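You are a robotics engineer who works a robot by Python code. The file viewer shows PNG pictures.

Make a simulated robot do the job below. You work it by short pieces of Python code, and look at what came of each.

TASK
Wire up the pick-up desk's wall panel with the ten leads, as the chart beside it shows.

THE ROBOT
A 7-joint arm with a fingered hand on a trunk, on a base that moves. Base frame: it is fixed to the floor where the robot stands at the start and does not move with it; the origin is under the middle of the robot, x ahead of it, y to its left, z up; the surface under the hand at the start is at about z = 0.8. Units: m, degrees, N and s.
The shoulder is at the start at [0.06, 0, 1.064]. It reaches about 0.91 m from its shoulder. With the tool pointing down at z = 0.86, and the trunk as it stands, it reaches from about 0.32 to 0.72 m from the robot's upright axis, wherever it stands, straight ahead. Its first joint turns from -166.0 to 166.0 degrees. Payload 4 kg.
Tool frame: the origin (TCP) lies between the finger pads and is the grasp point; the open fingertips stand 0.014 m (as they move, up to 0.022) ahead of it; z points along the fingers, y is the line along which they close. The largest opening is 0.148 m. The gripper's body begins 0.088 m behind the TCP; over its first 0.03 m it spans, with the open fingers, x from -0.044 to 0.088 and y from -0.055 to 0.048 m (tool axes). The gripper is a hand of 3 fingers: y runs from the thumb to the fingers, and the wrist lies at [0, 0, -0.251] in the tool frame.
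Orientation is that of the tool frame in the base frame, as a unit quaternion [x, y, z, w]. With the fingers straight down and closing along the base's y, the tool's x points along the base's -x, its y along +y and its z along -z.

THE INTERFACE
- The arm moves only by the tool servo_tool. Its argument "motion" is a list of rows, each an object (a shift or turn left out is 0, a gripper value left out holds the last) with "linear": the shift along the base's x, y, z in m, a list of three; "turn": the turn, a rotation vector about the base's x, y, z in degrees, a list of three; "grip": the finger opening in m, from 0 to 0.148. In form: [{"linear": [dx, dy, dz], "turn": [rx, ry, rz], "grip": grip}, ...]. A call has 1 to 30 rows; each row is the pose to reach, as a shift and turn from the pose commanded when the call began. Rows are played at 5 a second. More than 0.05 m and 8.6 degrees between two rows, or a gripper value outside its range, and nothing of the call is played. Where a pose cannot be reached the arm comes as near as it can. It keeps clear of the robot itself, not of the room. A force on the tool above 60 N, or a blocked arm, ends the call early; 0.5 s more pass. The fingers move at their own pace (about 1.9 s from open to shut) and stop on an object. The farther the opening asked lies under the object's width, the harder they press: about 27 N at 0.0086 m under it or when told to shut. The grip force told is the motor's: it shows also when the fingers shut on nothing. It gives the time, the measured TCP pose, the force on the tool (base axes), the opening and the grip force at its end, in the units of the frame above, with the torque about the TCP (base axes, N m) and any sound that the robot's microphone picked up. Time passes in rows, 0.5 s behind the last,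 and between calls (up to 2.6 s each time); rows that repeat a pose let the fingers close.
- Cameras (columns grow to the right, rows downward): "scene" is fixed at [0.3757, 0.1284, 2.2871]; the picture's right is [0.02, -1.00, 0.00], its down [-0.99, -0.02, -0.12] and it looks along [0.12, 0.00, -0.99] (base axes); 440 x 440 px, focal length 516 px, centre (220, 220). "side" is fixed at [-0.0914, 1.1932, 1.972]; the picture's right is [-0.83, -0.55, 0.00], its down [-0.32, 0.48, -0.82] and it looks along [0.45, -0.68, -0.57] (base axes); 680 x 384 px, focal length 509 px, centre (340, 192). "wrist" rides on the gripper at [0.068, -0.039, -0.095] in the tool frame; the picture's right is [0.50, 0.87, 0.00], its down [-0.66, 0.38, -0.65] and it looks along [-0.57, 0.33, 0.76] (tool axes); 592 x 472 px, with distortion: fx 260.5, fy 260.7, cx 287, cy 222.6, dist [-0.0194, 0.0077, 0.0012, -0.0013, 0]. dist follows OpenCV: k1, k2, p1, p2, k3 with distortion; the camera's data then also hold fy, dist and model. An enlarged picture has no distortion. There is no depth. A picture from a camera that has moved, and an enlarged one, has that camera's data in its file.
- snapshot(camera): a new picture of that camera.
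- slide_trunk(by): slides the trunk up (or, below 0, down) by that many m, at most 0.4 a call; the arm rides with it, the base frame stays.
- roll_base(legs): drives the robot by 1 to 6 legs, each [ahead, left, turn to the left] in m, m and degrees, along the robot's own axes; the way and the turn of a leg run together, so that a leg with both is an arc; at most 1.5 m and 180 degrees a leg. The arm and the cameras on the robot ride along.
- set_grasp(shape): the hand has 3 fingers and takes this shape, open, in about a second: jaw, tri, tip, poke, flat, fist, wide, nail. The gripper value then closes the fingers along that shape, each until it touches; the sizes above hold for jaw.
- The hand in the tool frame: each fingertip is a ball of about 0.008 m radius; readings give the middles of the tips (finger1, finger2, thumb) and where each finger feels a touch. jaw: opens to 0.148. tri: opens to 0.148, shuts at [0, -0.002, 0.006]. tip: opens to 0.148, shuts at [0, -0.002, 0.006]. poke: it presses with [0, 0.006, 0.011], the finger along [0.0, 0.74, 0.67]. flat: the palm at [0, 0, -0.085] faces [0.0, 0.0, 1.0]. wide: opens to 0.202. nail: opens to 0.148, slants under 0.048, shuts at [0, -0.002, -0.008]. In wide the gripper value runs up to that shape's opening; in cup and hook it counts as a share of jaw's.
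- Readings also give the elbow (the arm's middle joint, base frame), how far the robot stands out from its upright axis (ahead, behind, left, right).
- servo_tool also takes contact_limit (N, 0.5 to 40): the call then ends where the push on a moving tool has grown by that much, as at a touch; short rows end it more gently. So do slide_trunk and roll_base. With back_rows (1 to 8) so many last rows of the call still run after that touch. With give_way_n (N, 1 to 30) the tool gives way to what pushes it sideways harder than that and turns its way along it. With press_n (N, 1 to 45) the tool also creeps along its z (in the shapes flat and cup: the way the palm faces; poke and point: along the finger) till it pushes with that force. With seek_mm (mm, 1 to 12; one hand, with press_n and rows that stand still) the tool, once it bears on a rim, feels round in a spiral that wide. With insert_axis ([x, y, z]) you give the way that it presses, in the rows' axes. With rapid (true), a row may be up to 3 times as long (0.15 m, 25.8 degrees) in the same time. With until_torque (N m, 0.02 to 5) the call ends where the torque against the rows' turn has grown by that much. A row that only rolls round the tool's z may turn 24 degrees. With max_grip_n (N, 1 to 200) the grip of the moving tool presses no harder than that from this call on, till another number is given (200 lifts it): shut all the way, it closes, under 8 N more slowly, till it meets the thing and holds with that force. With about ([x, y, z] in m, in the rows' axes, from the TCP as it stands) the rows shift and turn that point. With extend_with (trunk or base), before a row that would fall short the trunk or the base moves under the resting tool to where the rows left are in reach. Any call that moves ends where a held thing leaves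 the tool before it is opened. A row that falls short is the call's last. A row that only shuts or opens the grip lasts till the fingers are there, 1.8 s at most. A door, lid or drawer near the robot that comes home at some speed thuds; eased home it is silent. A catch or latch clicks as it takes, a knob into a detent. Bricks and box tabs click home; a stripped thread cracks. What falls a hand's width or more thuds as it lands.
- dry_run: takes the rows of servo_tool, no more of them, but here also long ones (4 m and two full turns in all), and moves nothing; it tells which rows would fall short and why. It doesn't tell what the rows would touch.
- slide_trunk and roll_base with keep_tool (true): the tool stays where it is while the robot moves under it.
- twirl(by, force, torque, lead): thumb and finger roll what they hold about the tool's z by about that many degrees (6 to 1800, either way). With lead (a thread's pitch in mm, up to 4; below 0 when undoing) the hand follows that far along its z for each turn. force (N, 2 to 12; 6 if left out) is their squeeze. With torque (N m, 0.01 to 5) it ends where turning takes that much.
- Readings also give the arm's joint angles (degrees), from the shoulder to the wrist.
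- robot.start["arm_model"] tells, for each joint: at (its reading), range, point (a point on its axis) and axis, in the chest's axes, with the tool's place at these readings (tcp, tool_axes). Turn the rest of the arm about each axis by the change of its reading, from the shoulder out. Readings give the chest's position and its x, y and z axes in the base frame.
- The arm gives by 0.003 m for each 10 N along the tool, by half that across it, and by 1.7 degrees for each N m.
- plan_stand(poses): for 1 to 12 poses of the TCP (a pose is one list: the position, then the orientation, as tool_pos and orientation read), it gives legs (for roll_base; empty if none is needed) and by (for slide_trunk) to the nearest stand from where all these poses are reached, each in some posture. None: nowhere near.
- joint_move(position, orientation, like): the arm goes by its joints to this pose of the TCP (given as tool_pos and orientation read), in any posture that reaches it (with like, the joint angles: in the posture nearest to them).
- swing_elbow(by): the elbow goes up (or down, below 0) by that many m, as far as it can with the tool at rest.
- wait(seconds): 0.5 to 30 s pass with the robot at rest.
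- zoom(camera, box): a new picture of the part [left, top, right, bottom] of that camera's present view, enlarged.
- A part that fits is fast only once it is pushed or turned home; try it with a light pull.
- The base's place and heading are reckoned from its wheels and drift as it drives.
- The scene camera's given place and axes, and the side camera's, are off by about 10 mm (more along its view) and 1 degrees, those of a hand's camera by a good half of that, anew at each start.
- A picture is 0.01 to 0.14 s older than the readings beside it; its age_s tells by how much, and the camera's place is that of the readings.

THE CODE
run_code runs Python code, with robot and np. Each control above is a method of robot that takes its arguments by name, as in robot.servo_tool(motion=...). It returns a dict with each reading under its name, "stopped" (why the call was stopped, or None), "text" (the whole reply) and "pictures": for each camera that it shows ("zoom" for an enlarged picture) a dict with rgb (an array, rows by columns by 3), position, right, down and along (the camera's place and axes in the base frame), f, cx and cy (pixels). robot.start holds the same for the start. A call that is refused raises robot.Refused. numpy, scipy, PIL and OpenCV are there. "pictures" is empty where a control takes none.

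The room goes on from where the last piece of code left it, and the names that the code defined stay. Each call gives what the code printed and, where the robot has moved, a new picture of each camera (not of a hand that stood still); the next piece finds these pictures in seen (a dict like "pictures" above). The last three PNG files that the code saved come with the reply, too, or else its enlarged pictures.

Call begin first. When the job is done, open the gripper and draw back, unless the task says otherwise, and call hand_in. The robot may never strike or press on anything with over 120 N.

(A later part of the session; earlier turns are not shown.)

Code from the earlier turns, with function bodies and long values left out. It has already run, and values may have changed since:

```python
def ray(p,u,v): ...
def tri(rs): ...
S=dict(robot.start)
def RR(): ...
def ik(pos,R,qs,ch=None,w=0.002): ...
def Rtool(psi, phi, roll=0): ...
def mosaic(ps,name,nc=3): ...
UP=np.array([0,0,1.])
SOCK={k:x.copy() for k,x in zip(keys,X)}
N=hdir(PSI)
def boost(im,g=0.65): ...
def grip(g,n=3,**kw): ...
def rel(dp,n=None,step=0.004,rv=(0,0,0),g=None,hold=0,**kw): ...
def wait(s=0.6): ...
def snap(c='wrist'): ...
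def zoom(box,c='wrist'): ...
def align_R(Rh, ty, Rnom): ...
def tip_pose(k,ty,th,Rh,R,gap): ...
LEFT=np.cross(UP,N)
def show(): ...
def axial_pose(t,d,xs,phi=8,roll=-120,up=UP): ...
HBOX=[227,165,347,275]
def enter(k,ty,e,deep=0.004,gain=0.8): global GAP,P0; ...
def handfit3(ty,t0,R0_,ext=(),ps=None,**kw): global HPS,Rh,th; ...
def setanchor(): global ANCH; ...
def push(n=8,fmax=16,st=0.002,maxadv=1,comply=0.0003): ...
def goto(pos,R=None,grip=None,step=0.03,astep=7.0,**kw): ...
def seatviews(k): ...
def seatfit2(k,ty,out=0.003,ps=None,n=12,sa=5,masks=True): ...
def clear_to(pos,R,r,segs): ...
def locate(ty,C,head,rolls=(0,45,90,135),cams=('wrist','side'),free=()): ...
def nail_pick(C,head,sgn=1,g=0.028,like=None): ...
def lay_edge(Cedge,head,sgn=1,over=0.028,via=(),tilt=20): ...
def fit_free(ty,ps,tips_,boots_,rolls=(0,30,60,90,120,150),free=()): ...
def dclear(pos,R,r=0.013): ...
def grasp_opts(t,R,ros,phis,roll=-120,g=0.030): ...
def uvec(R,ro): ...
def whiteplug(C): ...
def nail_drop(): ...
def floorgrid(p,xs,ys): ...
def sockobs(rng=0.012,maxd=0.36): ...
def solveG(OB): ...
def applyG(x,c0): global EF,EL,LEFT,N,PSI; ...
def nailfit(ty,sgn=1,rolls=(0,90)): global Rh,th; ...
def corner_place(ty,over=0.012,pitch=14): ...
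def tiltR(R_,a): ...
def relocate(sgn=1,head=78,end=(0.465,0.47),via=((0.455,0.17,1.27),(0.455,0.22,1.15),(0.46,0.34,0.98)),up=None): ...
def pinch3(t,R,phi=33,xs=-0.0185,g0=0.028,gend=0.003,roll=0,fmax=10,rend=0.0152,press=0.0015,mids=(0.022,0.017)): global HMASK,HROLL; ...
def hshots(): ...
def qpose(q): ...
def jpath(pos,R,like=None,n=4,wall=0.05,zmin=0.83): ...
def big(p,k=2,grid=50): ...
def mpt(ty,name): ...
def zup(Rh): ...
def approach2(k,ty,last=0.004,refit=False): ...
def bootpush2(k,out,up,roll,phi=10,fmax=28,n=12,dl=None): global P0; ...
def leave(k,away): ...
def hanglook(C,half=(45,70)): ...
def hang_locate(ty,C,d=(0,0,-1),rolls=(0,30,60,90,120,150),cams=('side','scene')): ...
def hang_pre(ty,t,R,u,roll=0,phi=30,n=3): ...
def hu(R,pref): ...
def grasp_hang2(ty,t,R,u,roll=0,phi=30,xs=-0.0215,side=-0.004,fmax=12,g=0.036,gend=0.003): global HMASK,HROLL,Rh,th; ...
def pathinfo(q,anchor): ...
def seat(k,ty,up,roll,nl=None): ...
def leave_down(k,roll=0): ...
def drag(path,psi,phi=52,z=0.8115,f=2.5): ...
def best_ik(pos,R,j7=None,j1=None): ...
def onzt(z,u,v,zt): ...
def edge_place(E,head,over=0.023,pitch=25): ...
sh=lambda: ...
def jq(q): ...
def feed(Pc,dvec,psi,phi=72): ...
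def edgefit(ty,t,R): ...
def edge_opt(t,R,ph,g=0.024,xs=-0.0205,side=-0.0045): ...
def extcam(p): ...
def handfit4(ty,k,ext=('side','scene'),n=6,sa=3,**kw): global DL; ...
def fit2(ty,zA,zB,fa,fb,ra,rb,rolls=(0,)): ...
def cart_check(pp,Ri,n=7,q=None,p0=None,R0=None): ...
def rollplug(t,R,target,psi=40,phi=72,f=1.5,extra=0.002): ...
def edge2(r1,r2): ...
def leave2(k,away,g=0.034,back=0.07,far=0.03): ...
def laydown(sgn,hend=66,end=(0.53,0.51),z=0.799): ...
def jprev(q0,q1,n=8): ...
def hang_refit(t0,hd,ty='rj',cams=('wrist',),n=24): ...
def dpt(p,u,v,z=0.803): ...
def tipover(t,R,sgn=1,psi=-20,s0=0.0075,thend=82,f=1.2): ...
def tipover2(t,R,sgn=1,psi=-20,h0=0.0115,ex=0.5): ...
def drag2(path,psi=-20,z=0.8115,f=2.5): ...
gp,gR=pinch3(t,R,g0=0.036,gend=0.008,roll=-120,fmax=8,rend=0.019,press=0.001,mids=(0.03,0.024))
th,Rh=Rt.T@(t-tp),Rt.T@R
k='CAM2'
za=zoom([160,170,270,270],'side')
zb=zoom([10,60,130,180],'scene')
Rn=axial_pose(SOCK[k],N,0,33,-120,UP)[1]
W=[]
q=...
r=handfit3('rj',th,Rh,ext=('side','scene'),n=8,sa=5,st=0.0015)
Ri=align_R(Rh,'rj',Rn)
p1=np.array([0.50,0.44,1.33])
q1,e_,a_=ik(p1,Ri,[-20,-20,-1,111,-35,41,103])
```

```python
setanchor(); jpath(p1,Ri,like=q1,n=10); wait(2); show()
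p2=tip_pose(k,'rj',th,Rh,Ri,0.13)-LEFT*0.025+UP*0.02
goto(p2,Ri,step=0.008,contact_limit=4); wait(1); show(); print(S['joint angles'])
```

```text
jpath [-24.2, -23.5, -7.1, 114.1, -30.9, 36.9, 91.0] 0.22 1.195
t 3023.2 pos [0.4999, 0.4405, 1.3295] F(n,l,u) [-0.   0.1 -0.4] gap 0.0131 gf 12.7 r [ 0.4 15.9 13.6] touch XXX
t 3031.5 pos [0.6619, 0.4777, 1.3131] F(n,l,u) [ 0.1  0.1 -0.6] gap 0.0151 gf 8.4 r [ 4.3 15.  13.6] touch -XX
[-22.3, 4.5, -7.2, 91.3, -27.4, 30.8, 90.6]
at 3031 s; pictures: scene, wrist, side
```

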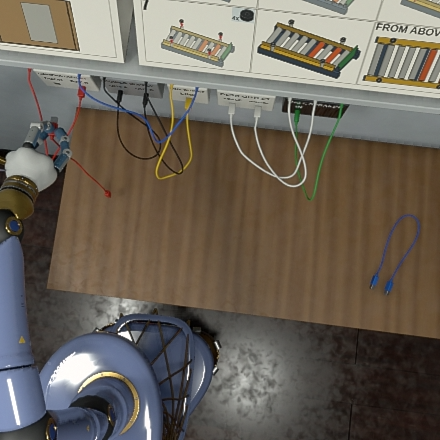

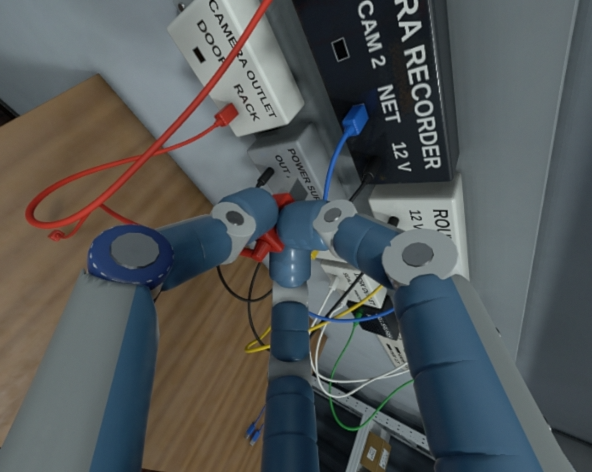

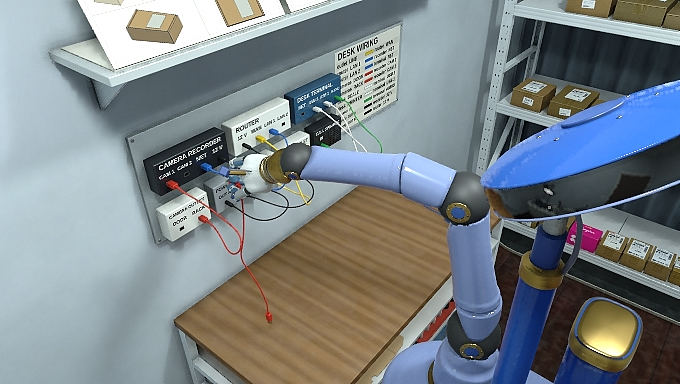

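```python
p3=tip_pose(k,'rj',th,Rh,Ri,0.075)-LEFT*0.008
goto(p3,Ri,step=0.006,contact_limit=4); wait(1.5); show()
r=handfit4('rj',k,ext=('side','scene')); mosaic(r,'a.png',3)
```

```text
t 3038.1 pos [0.7178, 0.4883, 1.2901] F(n,l,u) [-0.  -0.1 -0.3] gap 0.0151 gf 8.5 r [ 4.3 15.  13.6] touch -XX
DL [0.4 2.1 0.3] ['CAM2', 'DOOR']
    front(fwd,left,up) [23.77 -0.67 -0.35] yaw,tilt,roll [ 1.9 30.3 -2.2] 0.49 [array([-0.2,  0.3]), array([0.3, 0.6])]
    front(fwd,left,up) [23.74 -0.65 -0.34] yaw,tilt,roll [ 1.9 30.2 -2.2] 0.48 [array([-0.2,  0.3]), array([0.3, 0.6])]
    front(fwd,left,up) [23.76 -0.67 -0.34] yaw,tilt,roll [ 1.9 30.3 -2.2] 0.48 [array([-0.2,  0.3]), array([0.3, 0.6])]
at 3038 s; pictures: scene, wrist, side, a.png
```

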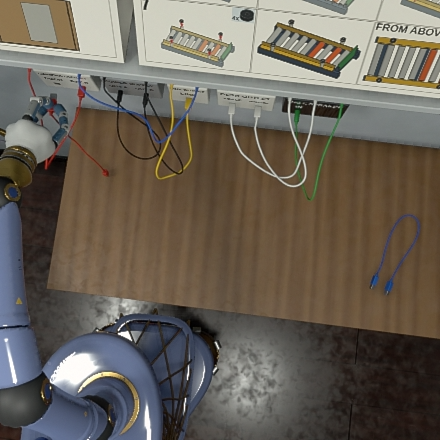

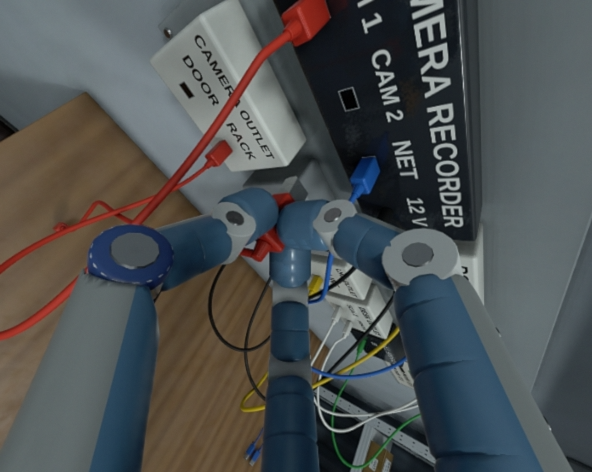

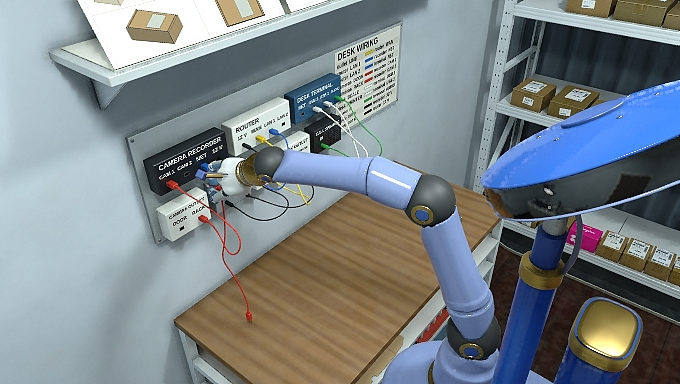

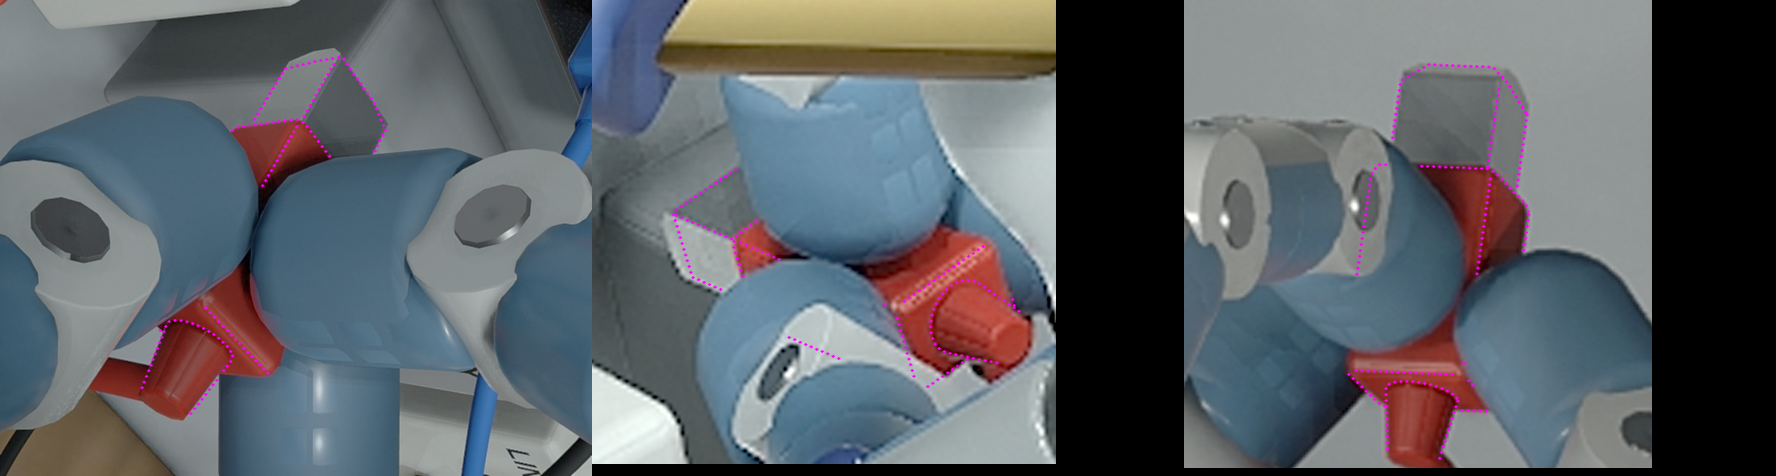

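```python
setanchor()
Ri=align_R(Rh,'rj',RR()); pp=tip_pose(k,'rj',th,Rh,Ri,0.04); goto(pp,Ri,step=0.005,astep=2,contact_limit=4); wait(1); show()
r=handfit4('rj',k,ext=('side','scene')); setanchor(); mosaic(r,'a.png',3)
```

```text
t 3042.0 pos [0.7538, 0.4903, 1.2914] F(n,l,u) [-0.3  0.1 -0. ] gap 0.0151 gf 7.7 r [ 3.1 15.  13.6] touch -XX
DL [0.6 0.1 0.2] ['CAM2', 'DOOR']
    front(fwd,left,up) [23.78 -0.66 -0.39] yaw,tilt,roll [ 1.6 30.3 -1.8] 0.54 [array([-0.3,  0.4]), array([0.5, 0.6])]
    front(fwd,left,up) [23.8  -0.67 -0.4 ] yaw,tilt,roll [ 1.6 30.3 -1.8] 0.53 [array([-0.3,  0.4]), array([0.5, 0.6])]
    front(fwd,left,up) [23.8  -0.67 -0.4 ] yaw,tilt,roll [ 1.6 30.3 -1.7] 0.53 [array([-0.3,  0.4]), array([0.5, 0.6])]
at 3042 s; pictures: scene, wrist, side, a.png
```

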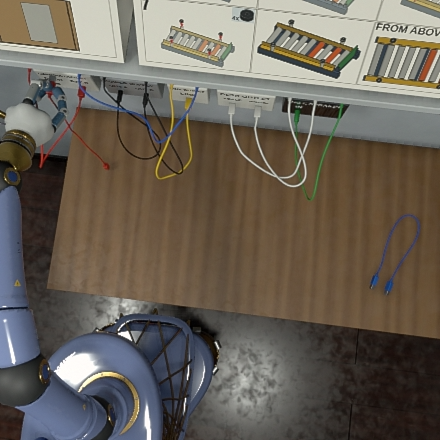

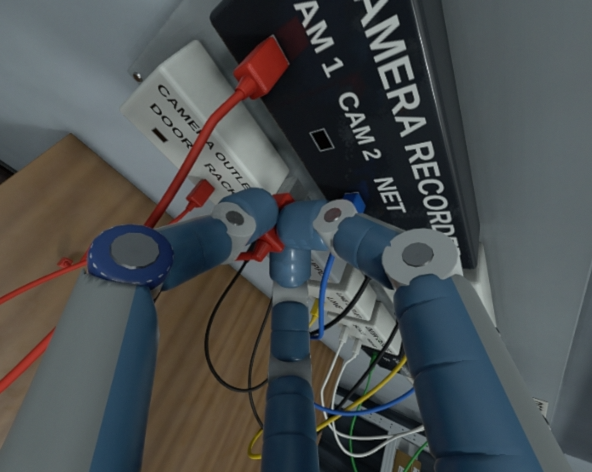

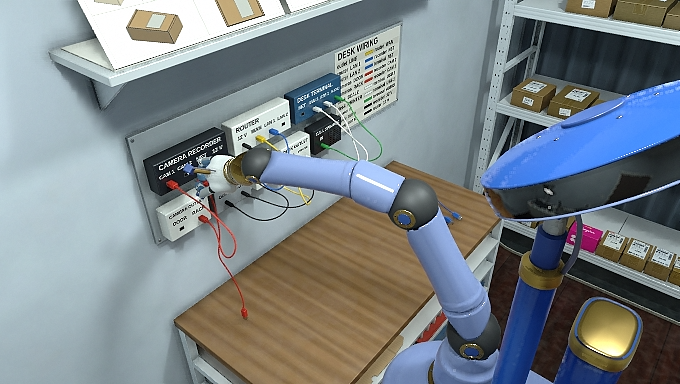

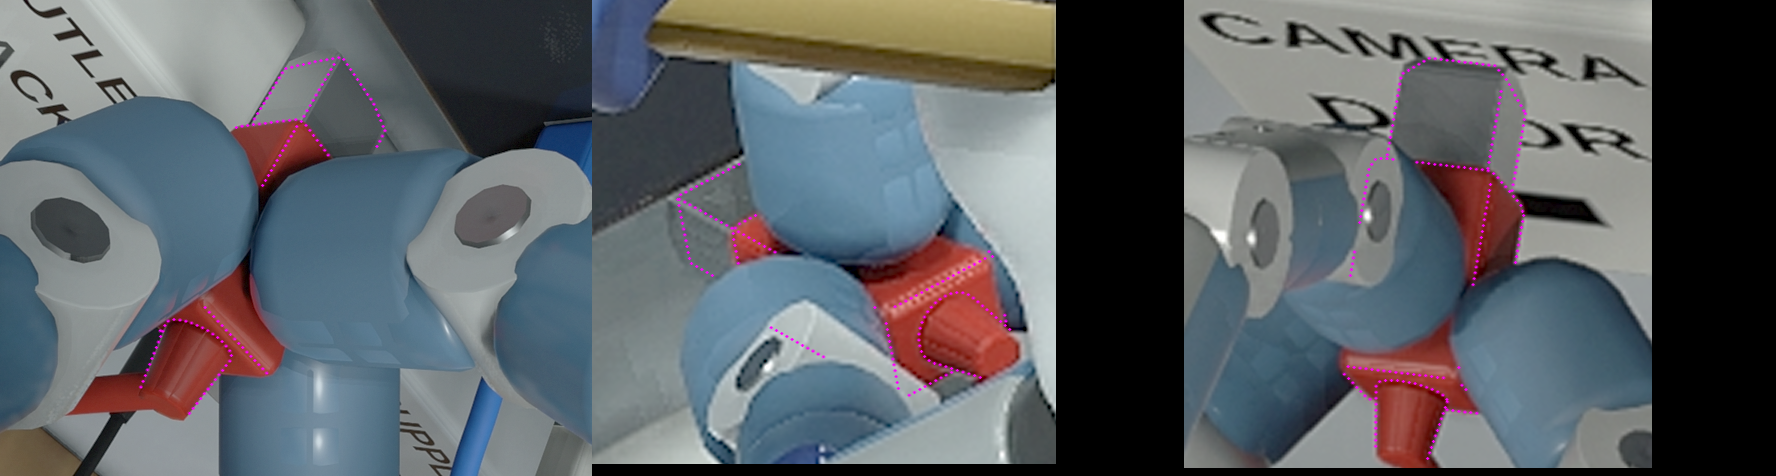

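```python
e,ims=approach2(k,'rj',last=0.005); show(); mosaic(ims,'a.png',1)
```

```text
CAM2: cam [0.4 0.4 0.2] ['DOOR'] 1.90 | err n,l,u [15.08 -0.15 -1.94] | plug ypr [-0.   0.   0.1] | fit 0.00 front(fwd,left,up) [23.78 -0.66 -0.39] yaw,tilt,roll [ 1.6 30.3 -1.8] gap 0.0152
CAM2: cam [ 1.5 -0.2  0.1] ['DOOR'] 1.25 | err n,l,u [ 5.29 -0.54 -0.04] | plug ypr [ 0.1 -0.   0.2] | fit 0.00 front(fwd,left,up) [23.78 -0.66 -0.39] yaw,tilt,roll [ 1.6 30.3 -1.8] gap 0.0151
t 3046.4 pos [0.7854, 0.4872, 1.2912] F(n,l,u) [ 0.1  0.3 -0.1] gap 0.0151 gf 8.4 r [ 3.1 14.4 13.6] touch -XX
at 3046 s; pictures: scene, wrist, side, a.png
```

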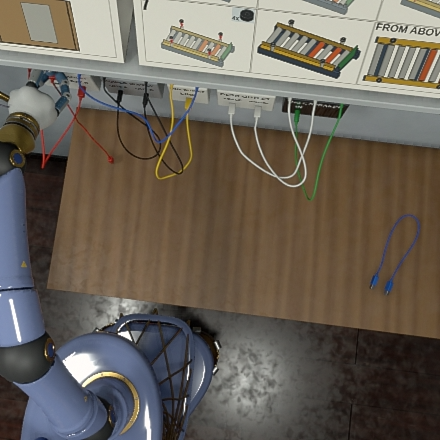

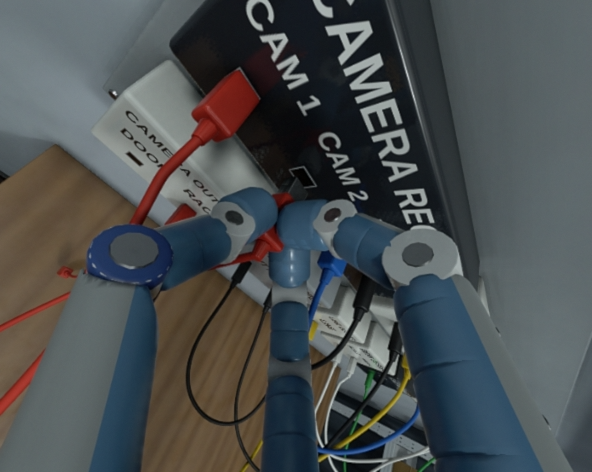

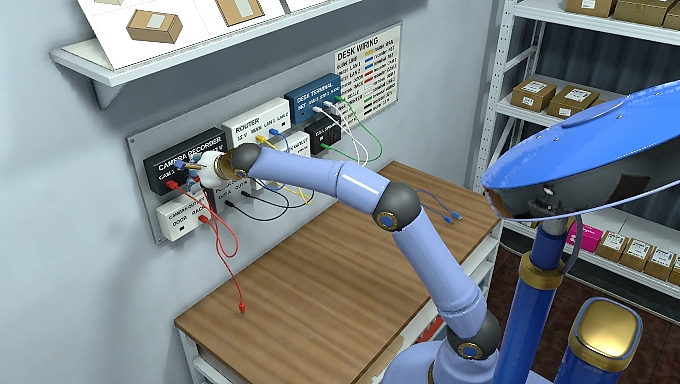

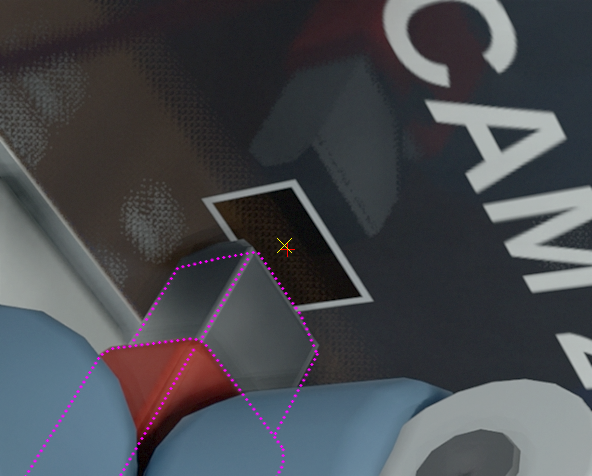

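```python
ok=enter(k,'rj',e)
z=zoom(HBOX); mosaic([boost(z['rgb'])],'a.png',1)
```

```text
t 3050.8 pos [0.7955, 0.4851, 1.2921] F(n,l,u) [-2.4  0.4  0.6] gap 0.0142 gf 17.1 r [ 0.3 13.9 13.6] touch XXX
adv 3.0
at 3051 s; pictures: scene, wrist, side, a.png
```

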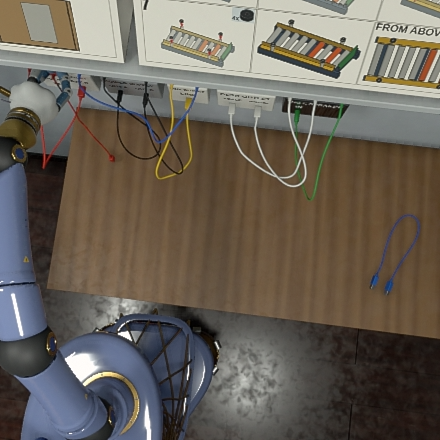

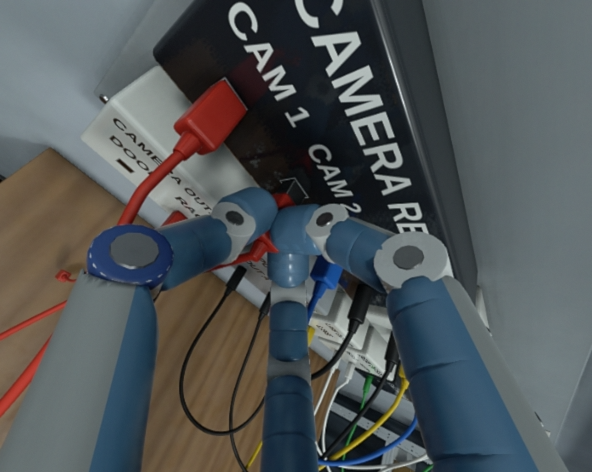

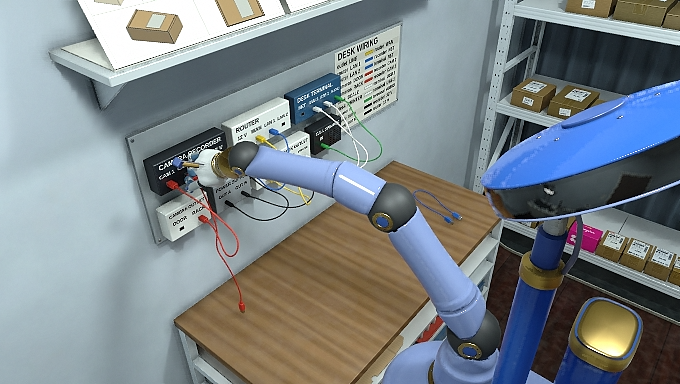

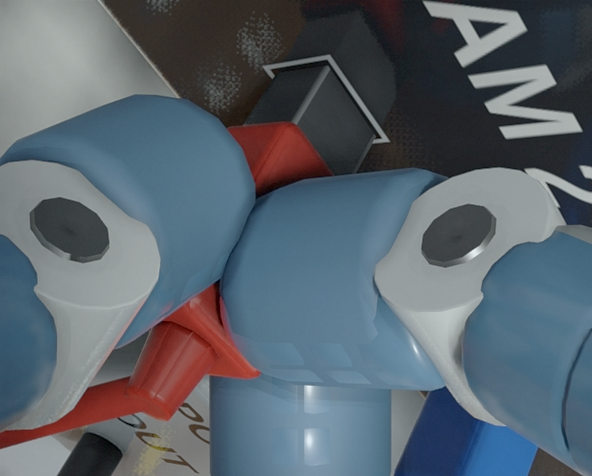

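```python
got=push(9,fmax=14.5,maxadv=0.016); print(got); show()
z=zoom(HBOX); mosaic([boost(z['rgb'])],'a.png',1)
```

```text
adv 3.2 [-3.7 -0.1  0. ] gap 0.0145  
    adv 6.0 [-2.9 -0.3  1.2] gap 0.0146  
    adv 8.0 [-6.2 -0.2  0.9] gap 0.0142  
    adv 6.8 [-8.6 -0.2  0.2] gap 0.0143  
    adv 9.1 [-11.4  -0.1   0.6] gap 0.0145  
    adv 11.0 [-16.   -1.   -2.2] gap 0.0146  
False
t 3058.2 pos [0.8034, 0.4841, 1.2944] F(n,l,u) [-16.   -1.   -2.2] gap 0.0146 gf 17.8 r [ 0.7 13.9 13.6] touch XXX
at 3058 s; pictures: scene, wrist, side, a.png
```

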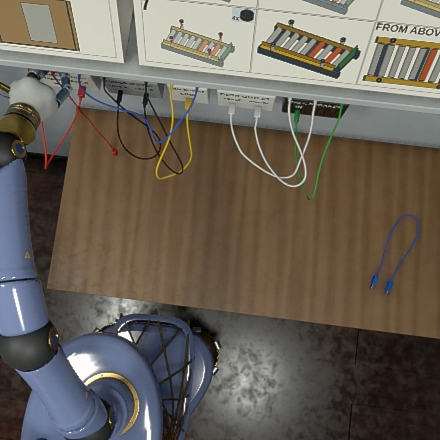

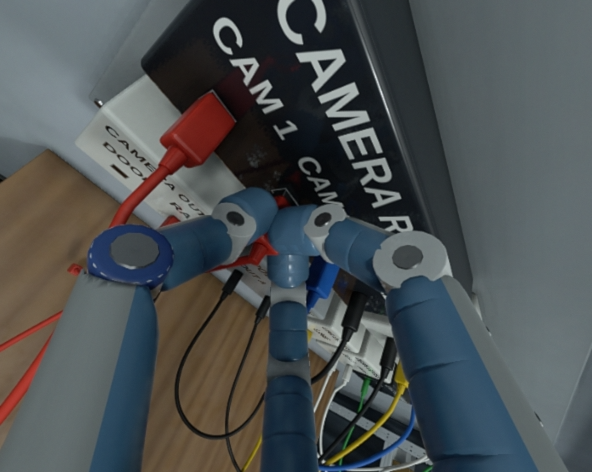

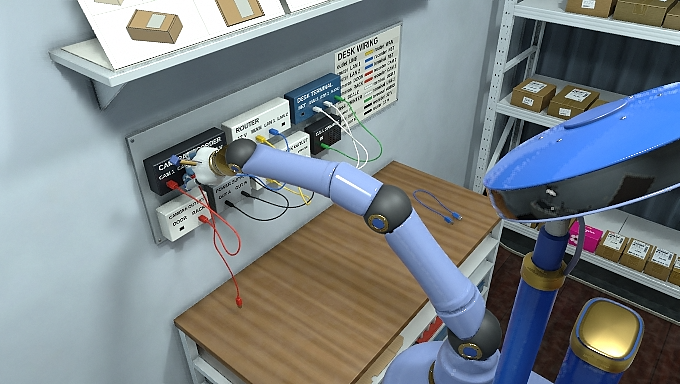

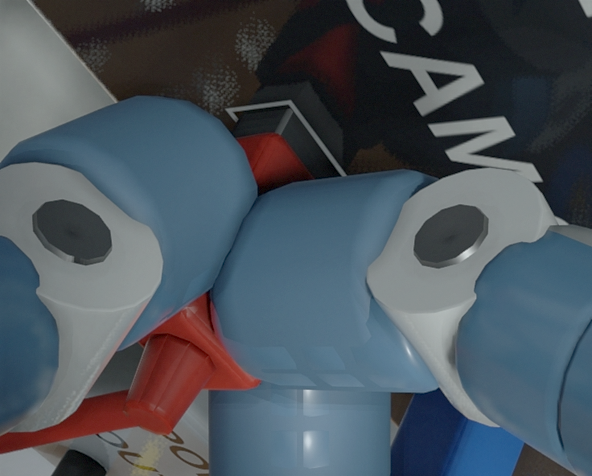

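```python
got=push(3,fmax=20,maxadv=0.018); print(got); show()
z=zoom(HBOX); mosaic([boost(z['rgb'])],'a.png',1)
```

```text
adv 12.2 [-16.9   0.4  -1. ] gap 0.0141  
    adv 12.6 [-18.    0.3   0.3] gap 0.0156  
    adv 19.2 [-5.2  2.2  3. ] gap 0.0122  
False
t 3062.1 pos [0.8116, 0.4836, 1.2943] F(n,l,u) [-5.2  2.2  3. ] gap 0.0122 gf 11.7 r [ 4.2 10.  12.8] touch ---
at 3062 s; pictures: scene, wrist, side, a.png
```

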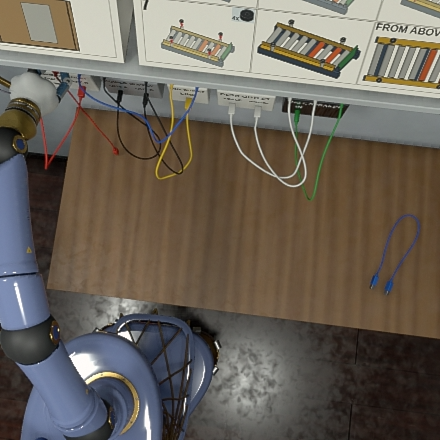

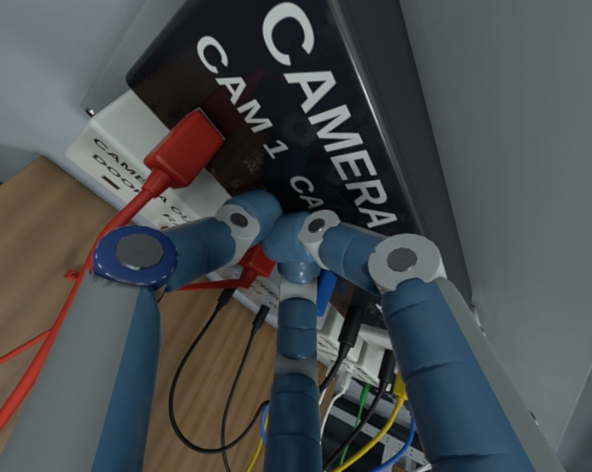

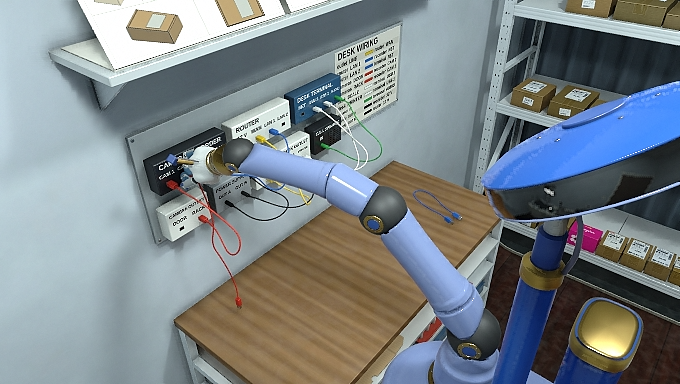

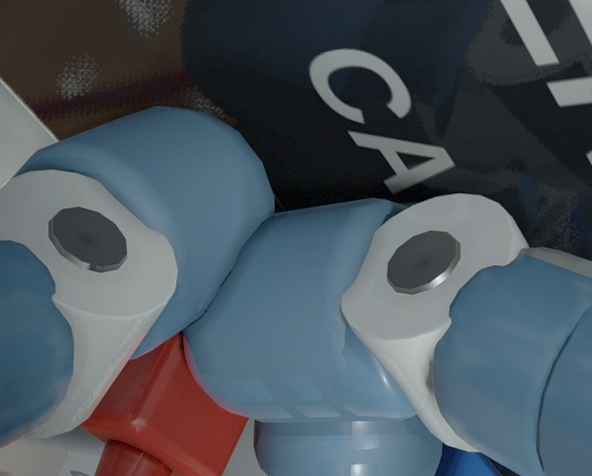

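```python
rel(UP*0.007-N*0.002,step=0.0015,hold=1); wait(0.5); show()
rel(UP*0.005-N*0.018,step=0.003); wait(0.5); show()
grip(0.034,4,max_grip_n=200); rel(-N*0.006,step=0.003); wait(0.5); show()
t,R,ims=seatfit2(k,'rj',out=0.004); mosaic(ims,'a.png',2)
```

```text
t 3064.9 pos [0.8124, 0.4837, 1.2952] F(n,l,u) [-1.3  1.7  2.3] gap 0.0068 gf 5.3 r [ 3.3  7.  12.7] touch ---
t 3066.8 pos [0.8039, 0.4839, 1.2962] F(n,l,u) [-0.1  0.2 -0.2] gap 0.006 gf 6.7 r [ 2.7  7.  11.1] touch ---
t 3070.4 pos [0.7974, 0.4853, 1.297] F(n,l,u) [-4.   0.3 -1.1] gap 0.0344 gf 0.1 r [29.  24.7 24.6] touch X--
cam [-0.5  1.2 -0.8] ['CAM2', 'DOOR'] 0.87
CAM2: out 4.2 mm, ypr [ 5.9  4.3 -0.3], score 0.44 [array([ 0.2, -0.4]), array([0. , 0.1])]
CAM2: out 4.2 mm, ypr [ 6.   4.3 -0.3], score 0.43 [array([ 0.2, -0.4]), array([0. , 0.1])]
at 3070 s; pictures: scene, wrist, side, a.png
```

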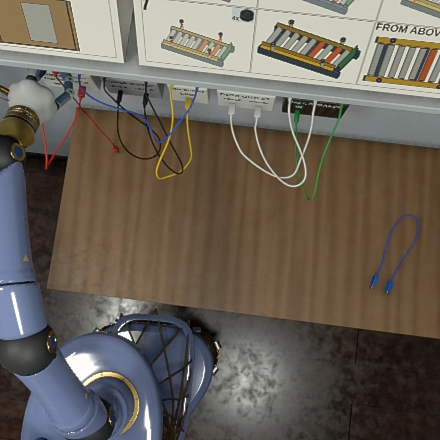

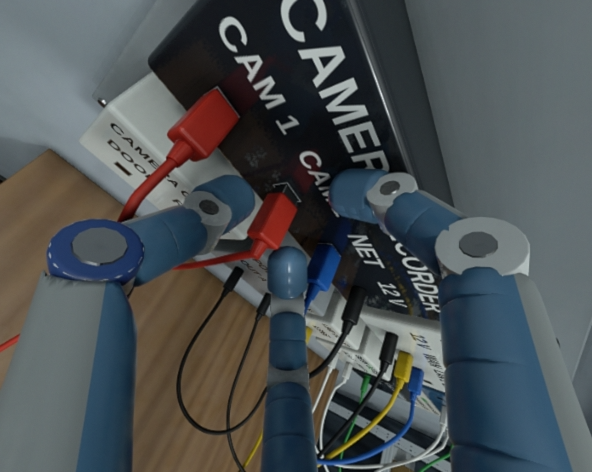

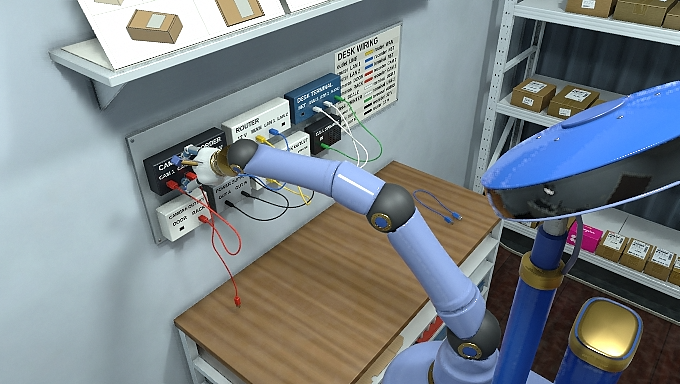

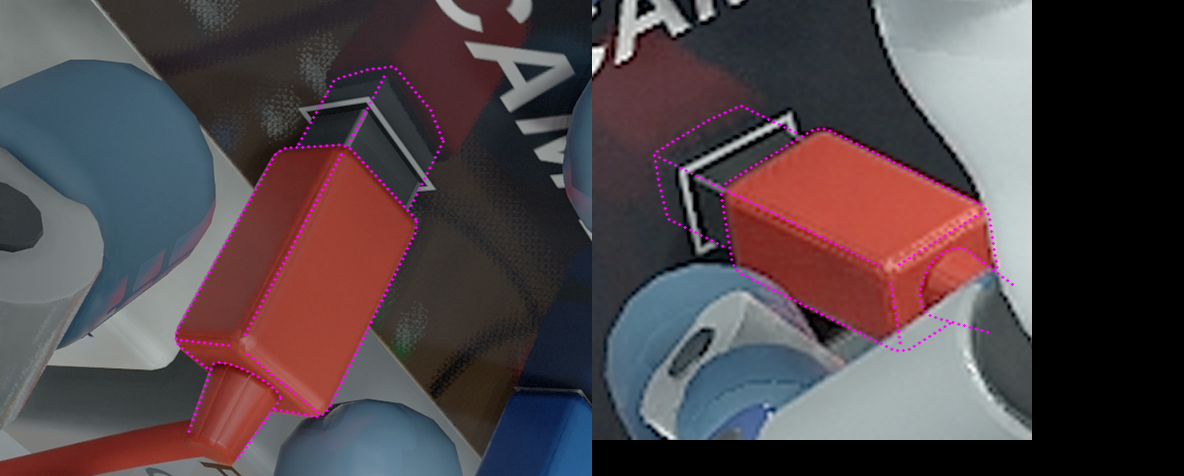

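```python
rel(-N*0.014,step=0.003); wait(0.5); show()
gp,gR=axial_pose(SOCK[k],N,-0.042,15,-120,UP)
goto(gp+UP*0.006,gR,step=0.003,astep=3,contact_limit=3,grip=0.03); goto(gp,gR,step=0.002,contact_limit=3); wait(0.6); show()
t,R,ims=seatfit2(k,'rj',out=0.004); mosaic(ims,'a.png',2)
```

```text
t 3072.3 pos [0.7863, 0.4869, 1.2982] F(n,l,u) [ 0.   0.4 -0.1] gap 0.033 gf 0.1 r [25.1 24.7 24.6] touch ---
t 3075.7 pos [0.7804, 0.4873, 1.2799] F(n,l,u) [-0.  -0.3  0.1] gap 0.0299 gf 0.1 r [22.9 23.5 22.8] touch ---
cam [-0.2  0.6 -0. ] ['CAM2', 'DOOR'] 0.9
CAM2: out 3.7 mm, ypr [ 8.1  5.  -1.6], score 0.44 [array([-0. , -0.1]), array([ 0., -0.])]
CAM2: out 4.7 mm, ypr [ 4.   1.1 -1.2], score 0.42 [array([ 0.3, -0. ]), array([0., 0.])]
at 3076 s; pictures: scene, wrist, side, a.png
```

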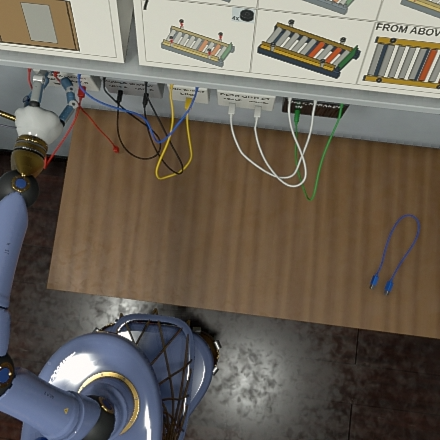

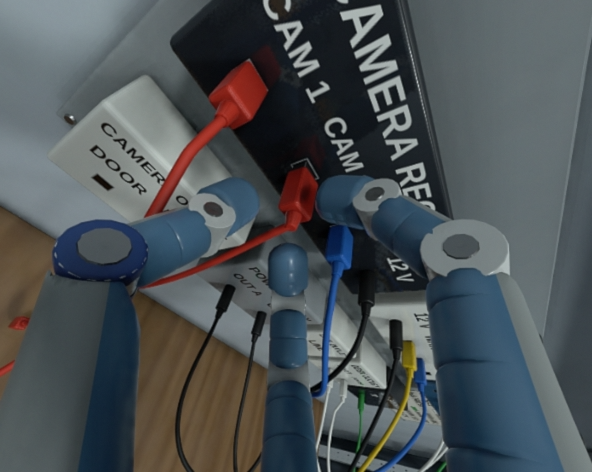

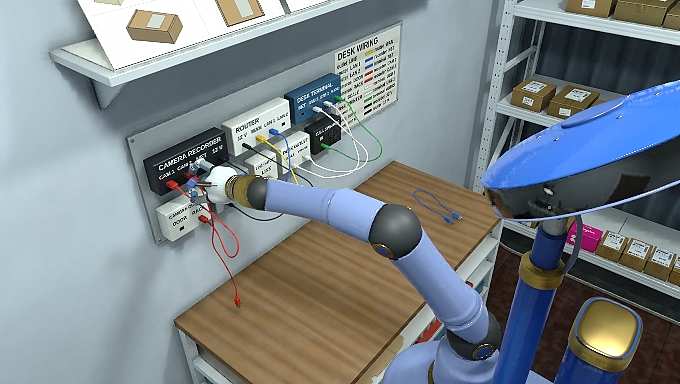

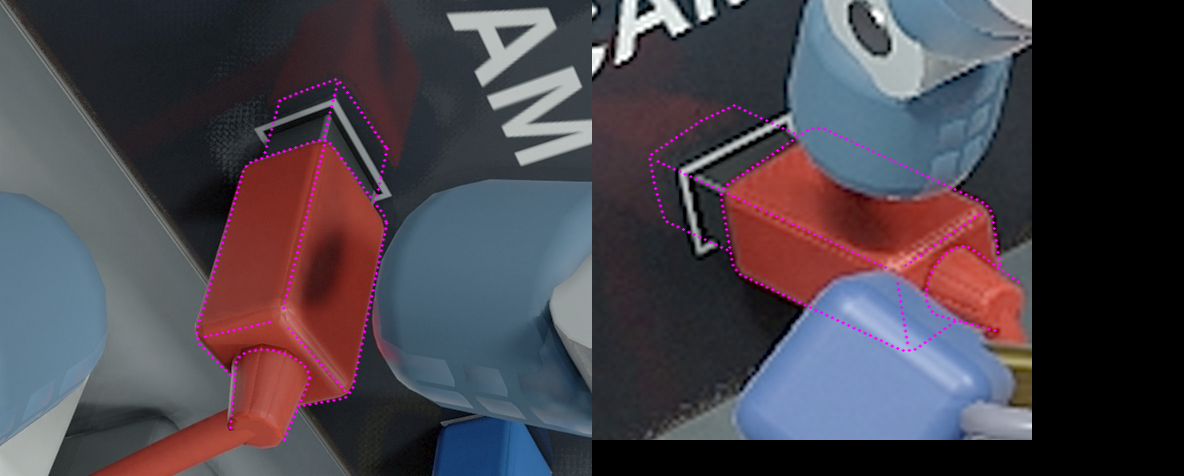

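```python
got=bootpush2(k,0.0045,UP,-120,phi=12); print(got); show()
```

```text
t 3082.0 pos [0.7827, 0.4848, 1.2836] F(n,l,u) [-2.5 -0.6  0.6] gap 0.006 gf 8.0 r [ 6.7 11.1 10.2] touch XXX
    adv -0.1 [-7.2 -1.1  0.8] gap 0.006  
    adv 0.2 [-9.1 -0.7  0.8] gap 0.006  
    adv 3.4 [-9.5 -0.5  0.7] gap 0.0061  
    adv 3.2 [-8.9 -0.9  0.2] gap 0.0061 SNAP 
    adv 3.7 [-13.5  -1.2  -0.2] gap 0.0061  
    adv 5.1 [-17.1   0.2   0.1] gap 0.0064  
True
t 3089.2 pos [0.7878, 0.4848, 1.2856] F(n,l,u) [-17.1   0.2   0.1] gap 0.0064 gf 7.9 r [ 7.4 11.1 10.2] touch XXX
at 3089 s; pictures: scene, wrist, side, 4204_zoom.png, 4205_zoom.png
```

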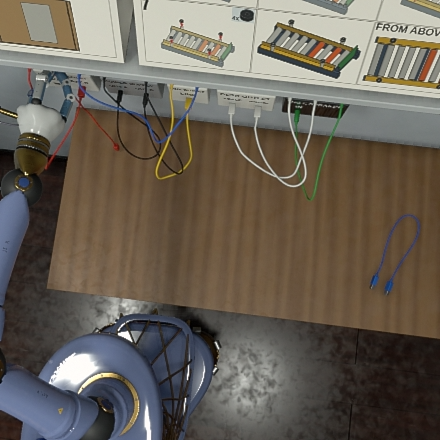

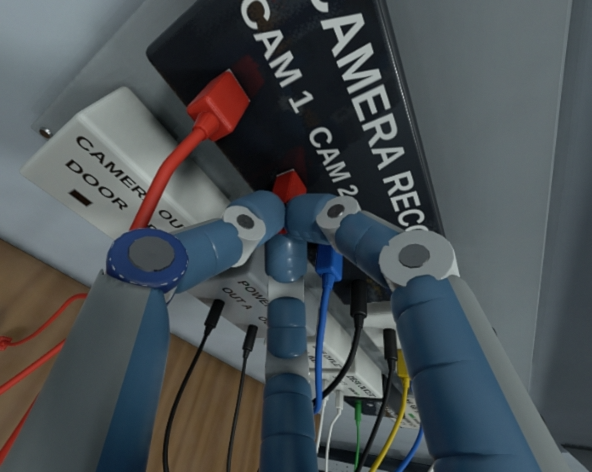

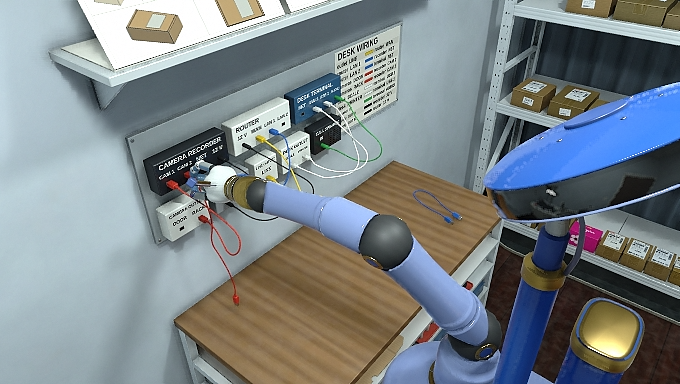

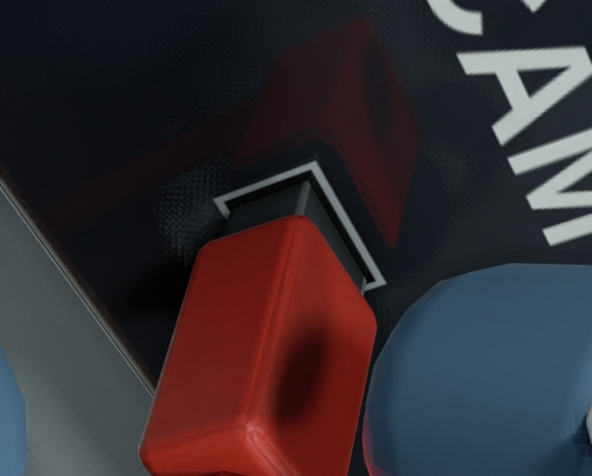

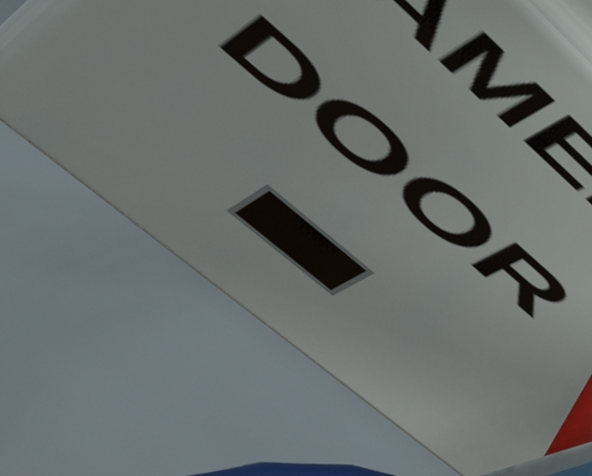

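```python
leave2('CAM2',UP,g=0.03)
rel(-N*0.12,step=0.015,contact_limit=4); wait(2); show()
za=zoom([185,255,285,330],'side'); zb=zoom([80,110,150,180],'scene')
mosaic([za,zb],'a.png',2)
```

```text
t 3092.8 pos [0.7867, 0.4846, 1.2835] F(n,l,u) [-0.   0.2  0. ] gap 0.0304 gf 0.0 r [23.5 22.  23. ] touch ---
t 3101.0 pos [0.6933, 0.4965, 1.3528] F(n,l,u) [ 0.3  0.3 -0. ] gap 0.0304 gf 0.0 r [23.5 22.  23. ] touch ---
clear
t 3108.8 pos [0.575, 0.5118, 1.3532] F(n,l,u) [-0.   0.1  0.1] gap 0.0304 gf 0.1 r [23.5 22.  23. ] touch ---
at 3109 s; pictures: scene, wrist, side, a.png
```

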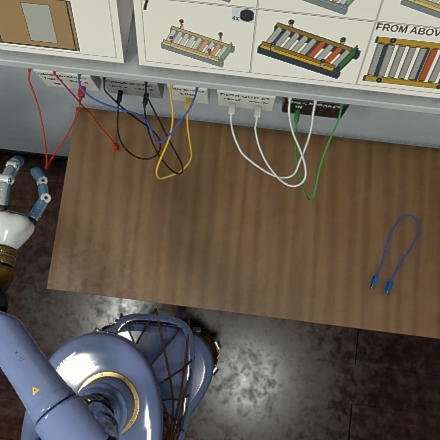

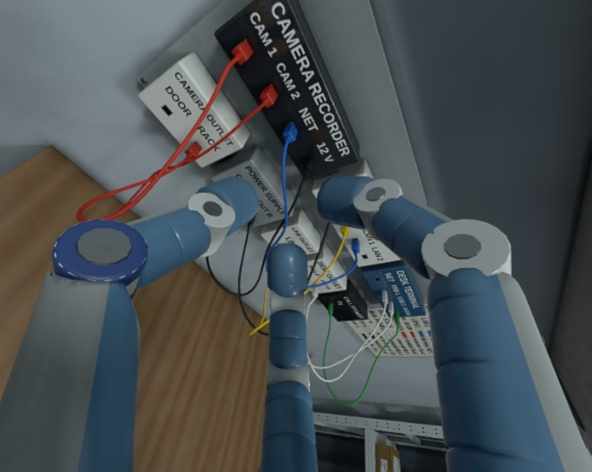

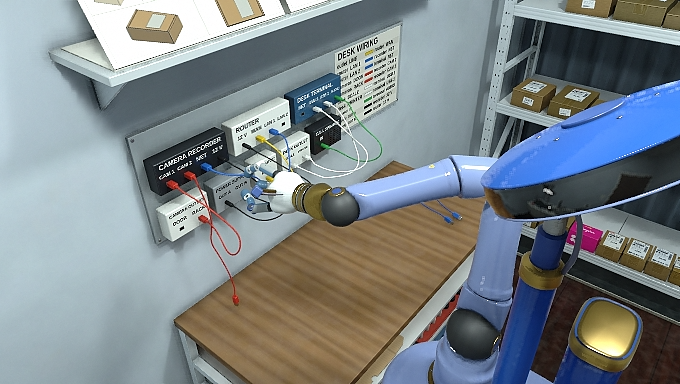

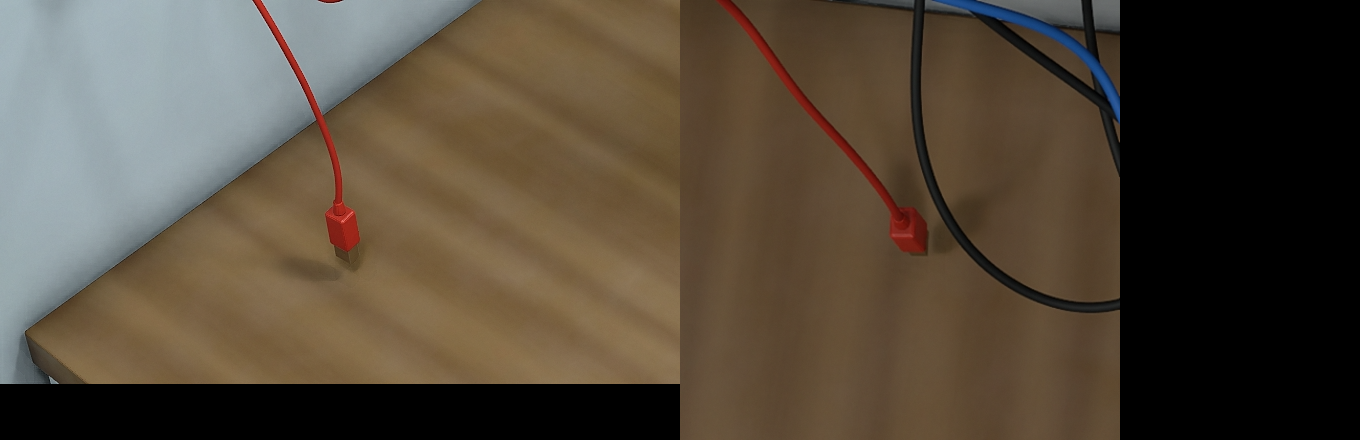

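```python
C,er=tri([ray(za,342,228),ray(zb,909-680,232)]); print(C,er)
t,R,ims=hang_locate('rj',C,cams=('side','scene')); print(R.round(2))
z1=zoom([160,170,270,270],'side'); z2=zoom([10,60,130,180],'scene'); z3=zoom([40,20,320,260])
mosaic(ims,'a.png',2); mosaic([z1,z2,z3],'b.png',3)
```

```text
[0.7621 0.4527 0.8383] [np.float64(0.0005377102634199864), np.float64(0.0005377102634200348)]
hang [0.7628 0.4523 0.8262] [-0.005 -0.001 -1.   ] wide normal heading [(0.43, 87), (0.43, 87), (0.42, 87), (0.34, 154)] [array([ 0.5, -0. ])]
[[-0.   -1.    0.05]
 [-0.    0.05  1.  ]
 [-1.    0.   -0.  ]]
at 3109 s; pictures: a.png
```

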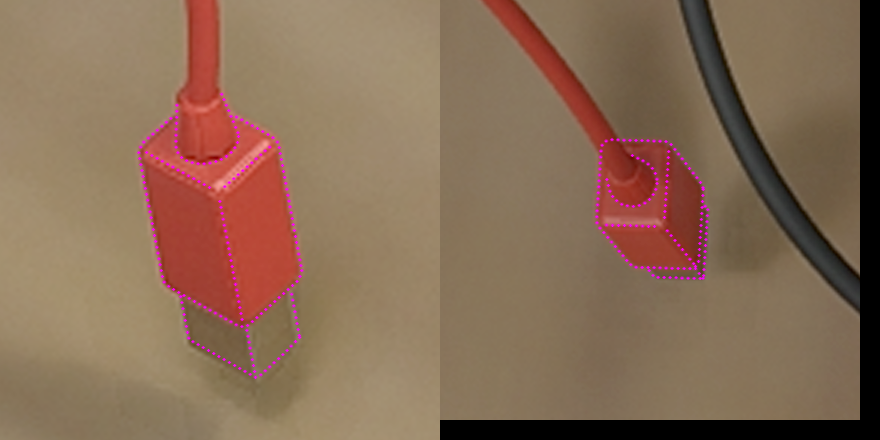

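View /tmp/b.png

```text
The path /tmp/b.png does not exist. Please provide a valid path.
```

```python
mosaic([z1,z2,z3],'a.png',3)
```

```text
at 3109 s; pictures: none, as the robot has not moved
```

```python
mosaic([z1,z2,z3],'a.png',2)
```

```text
at 3109 s; pictures: a.png
```

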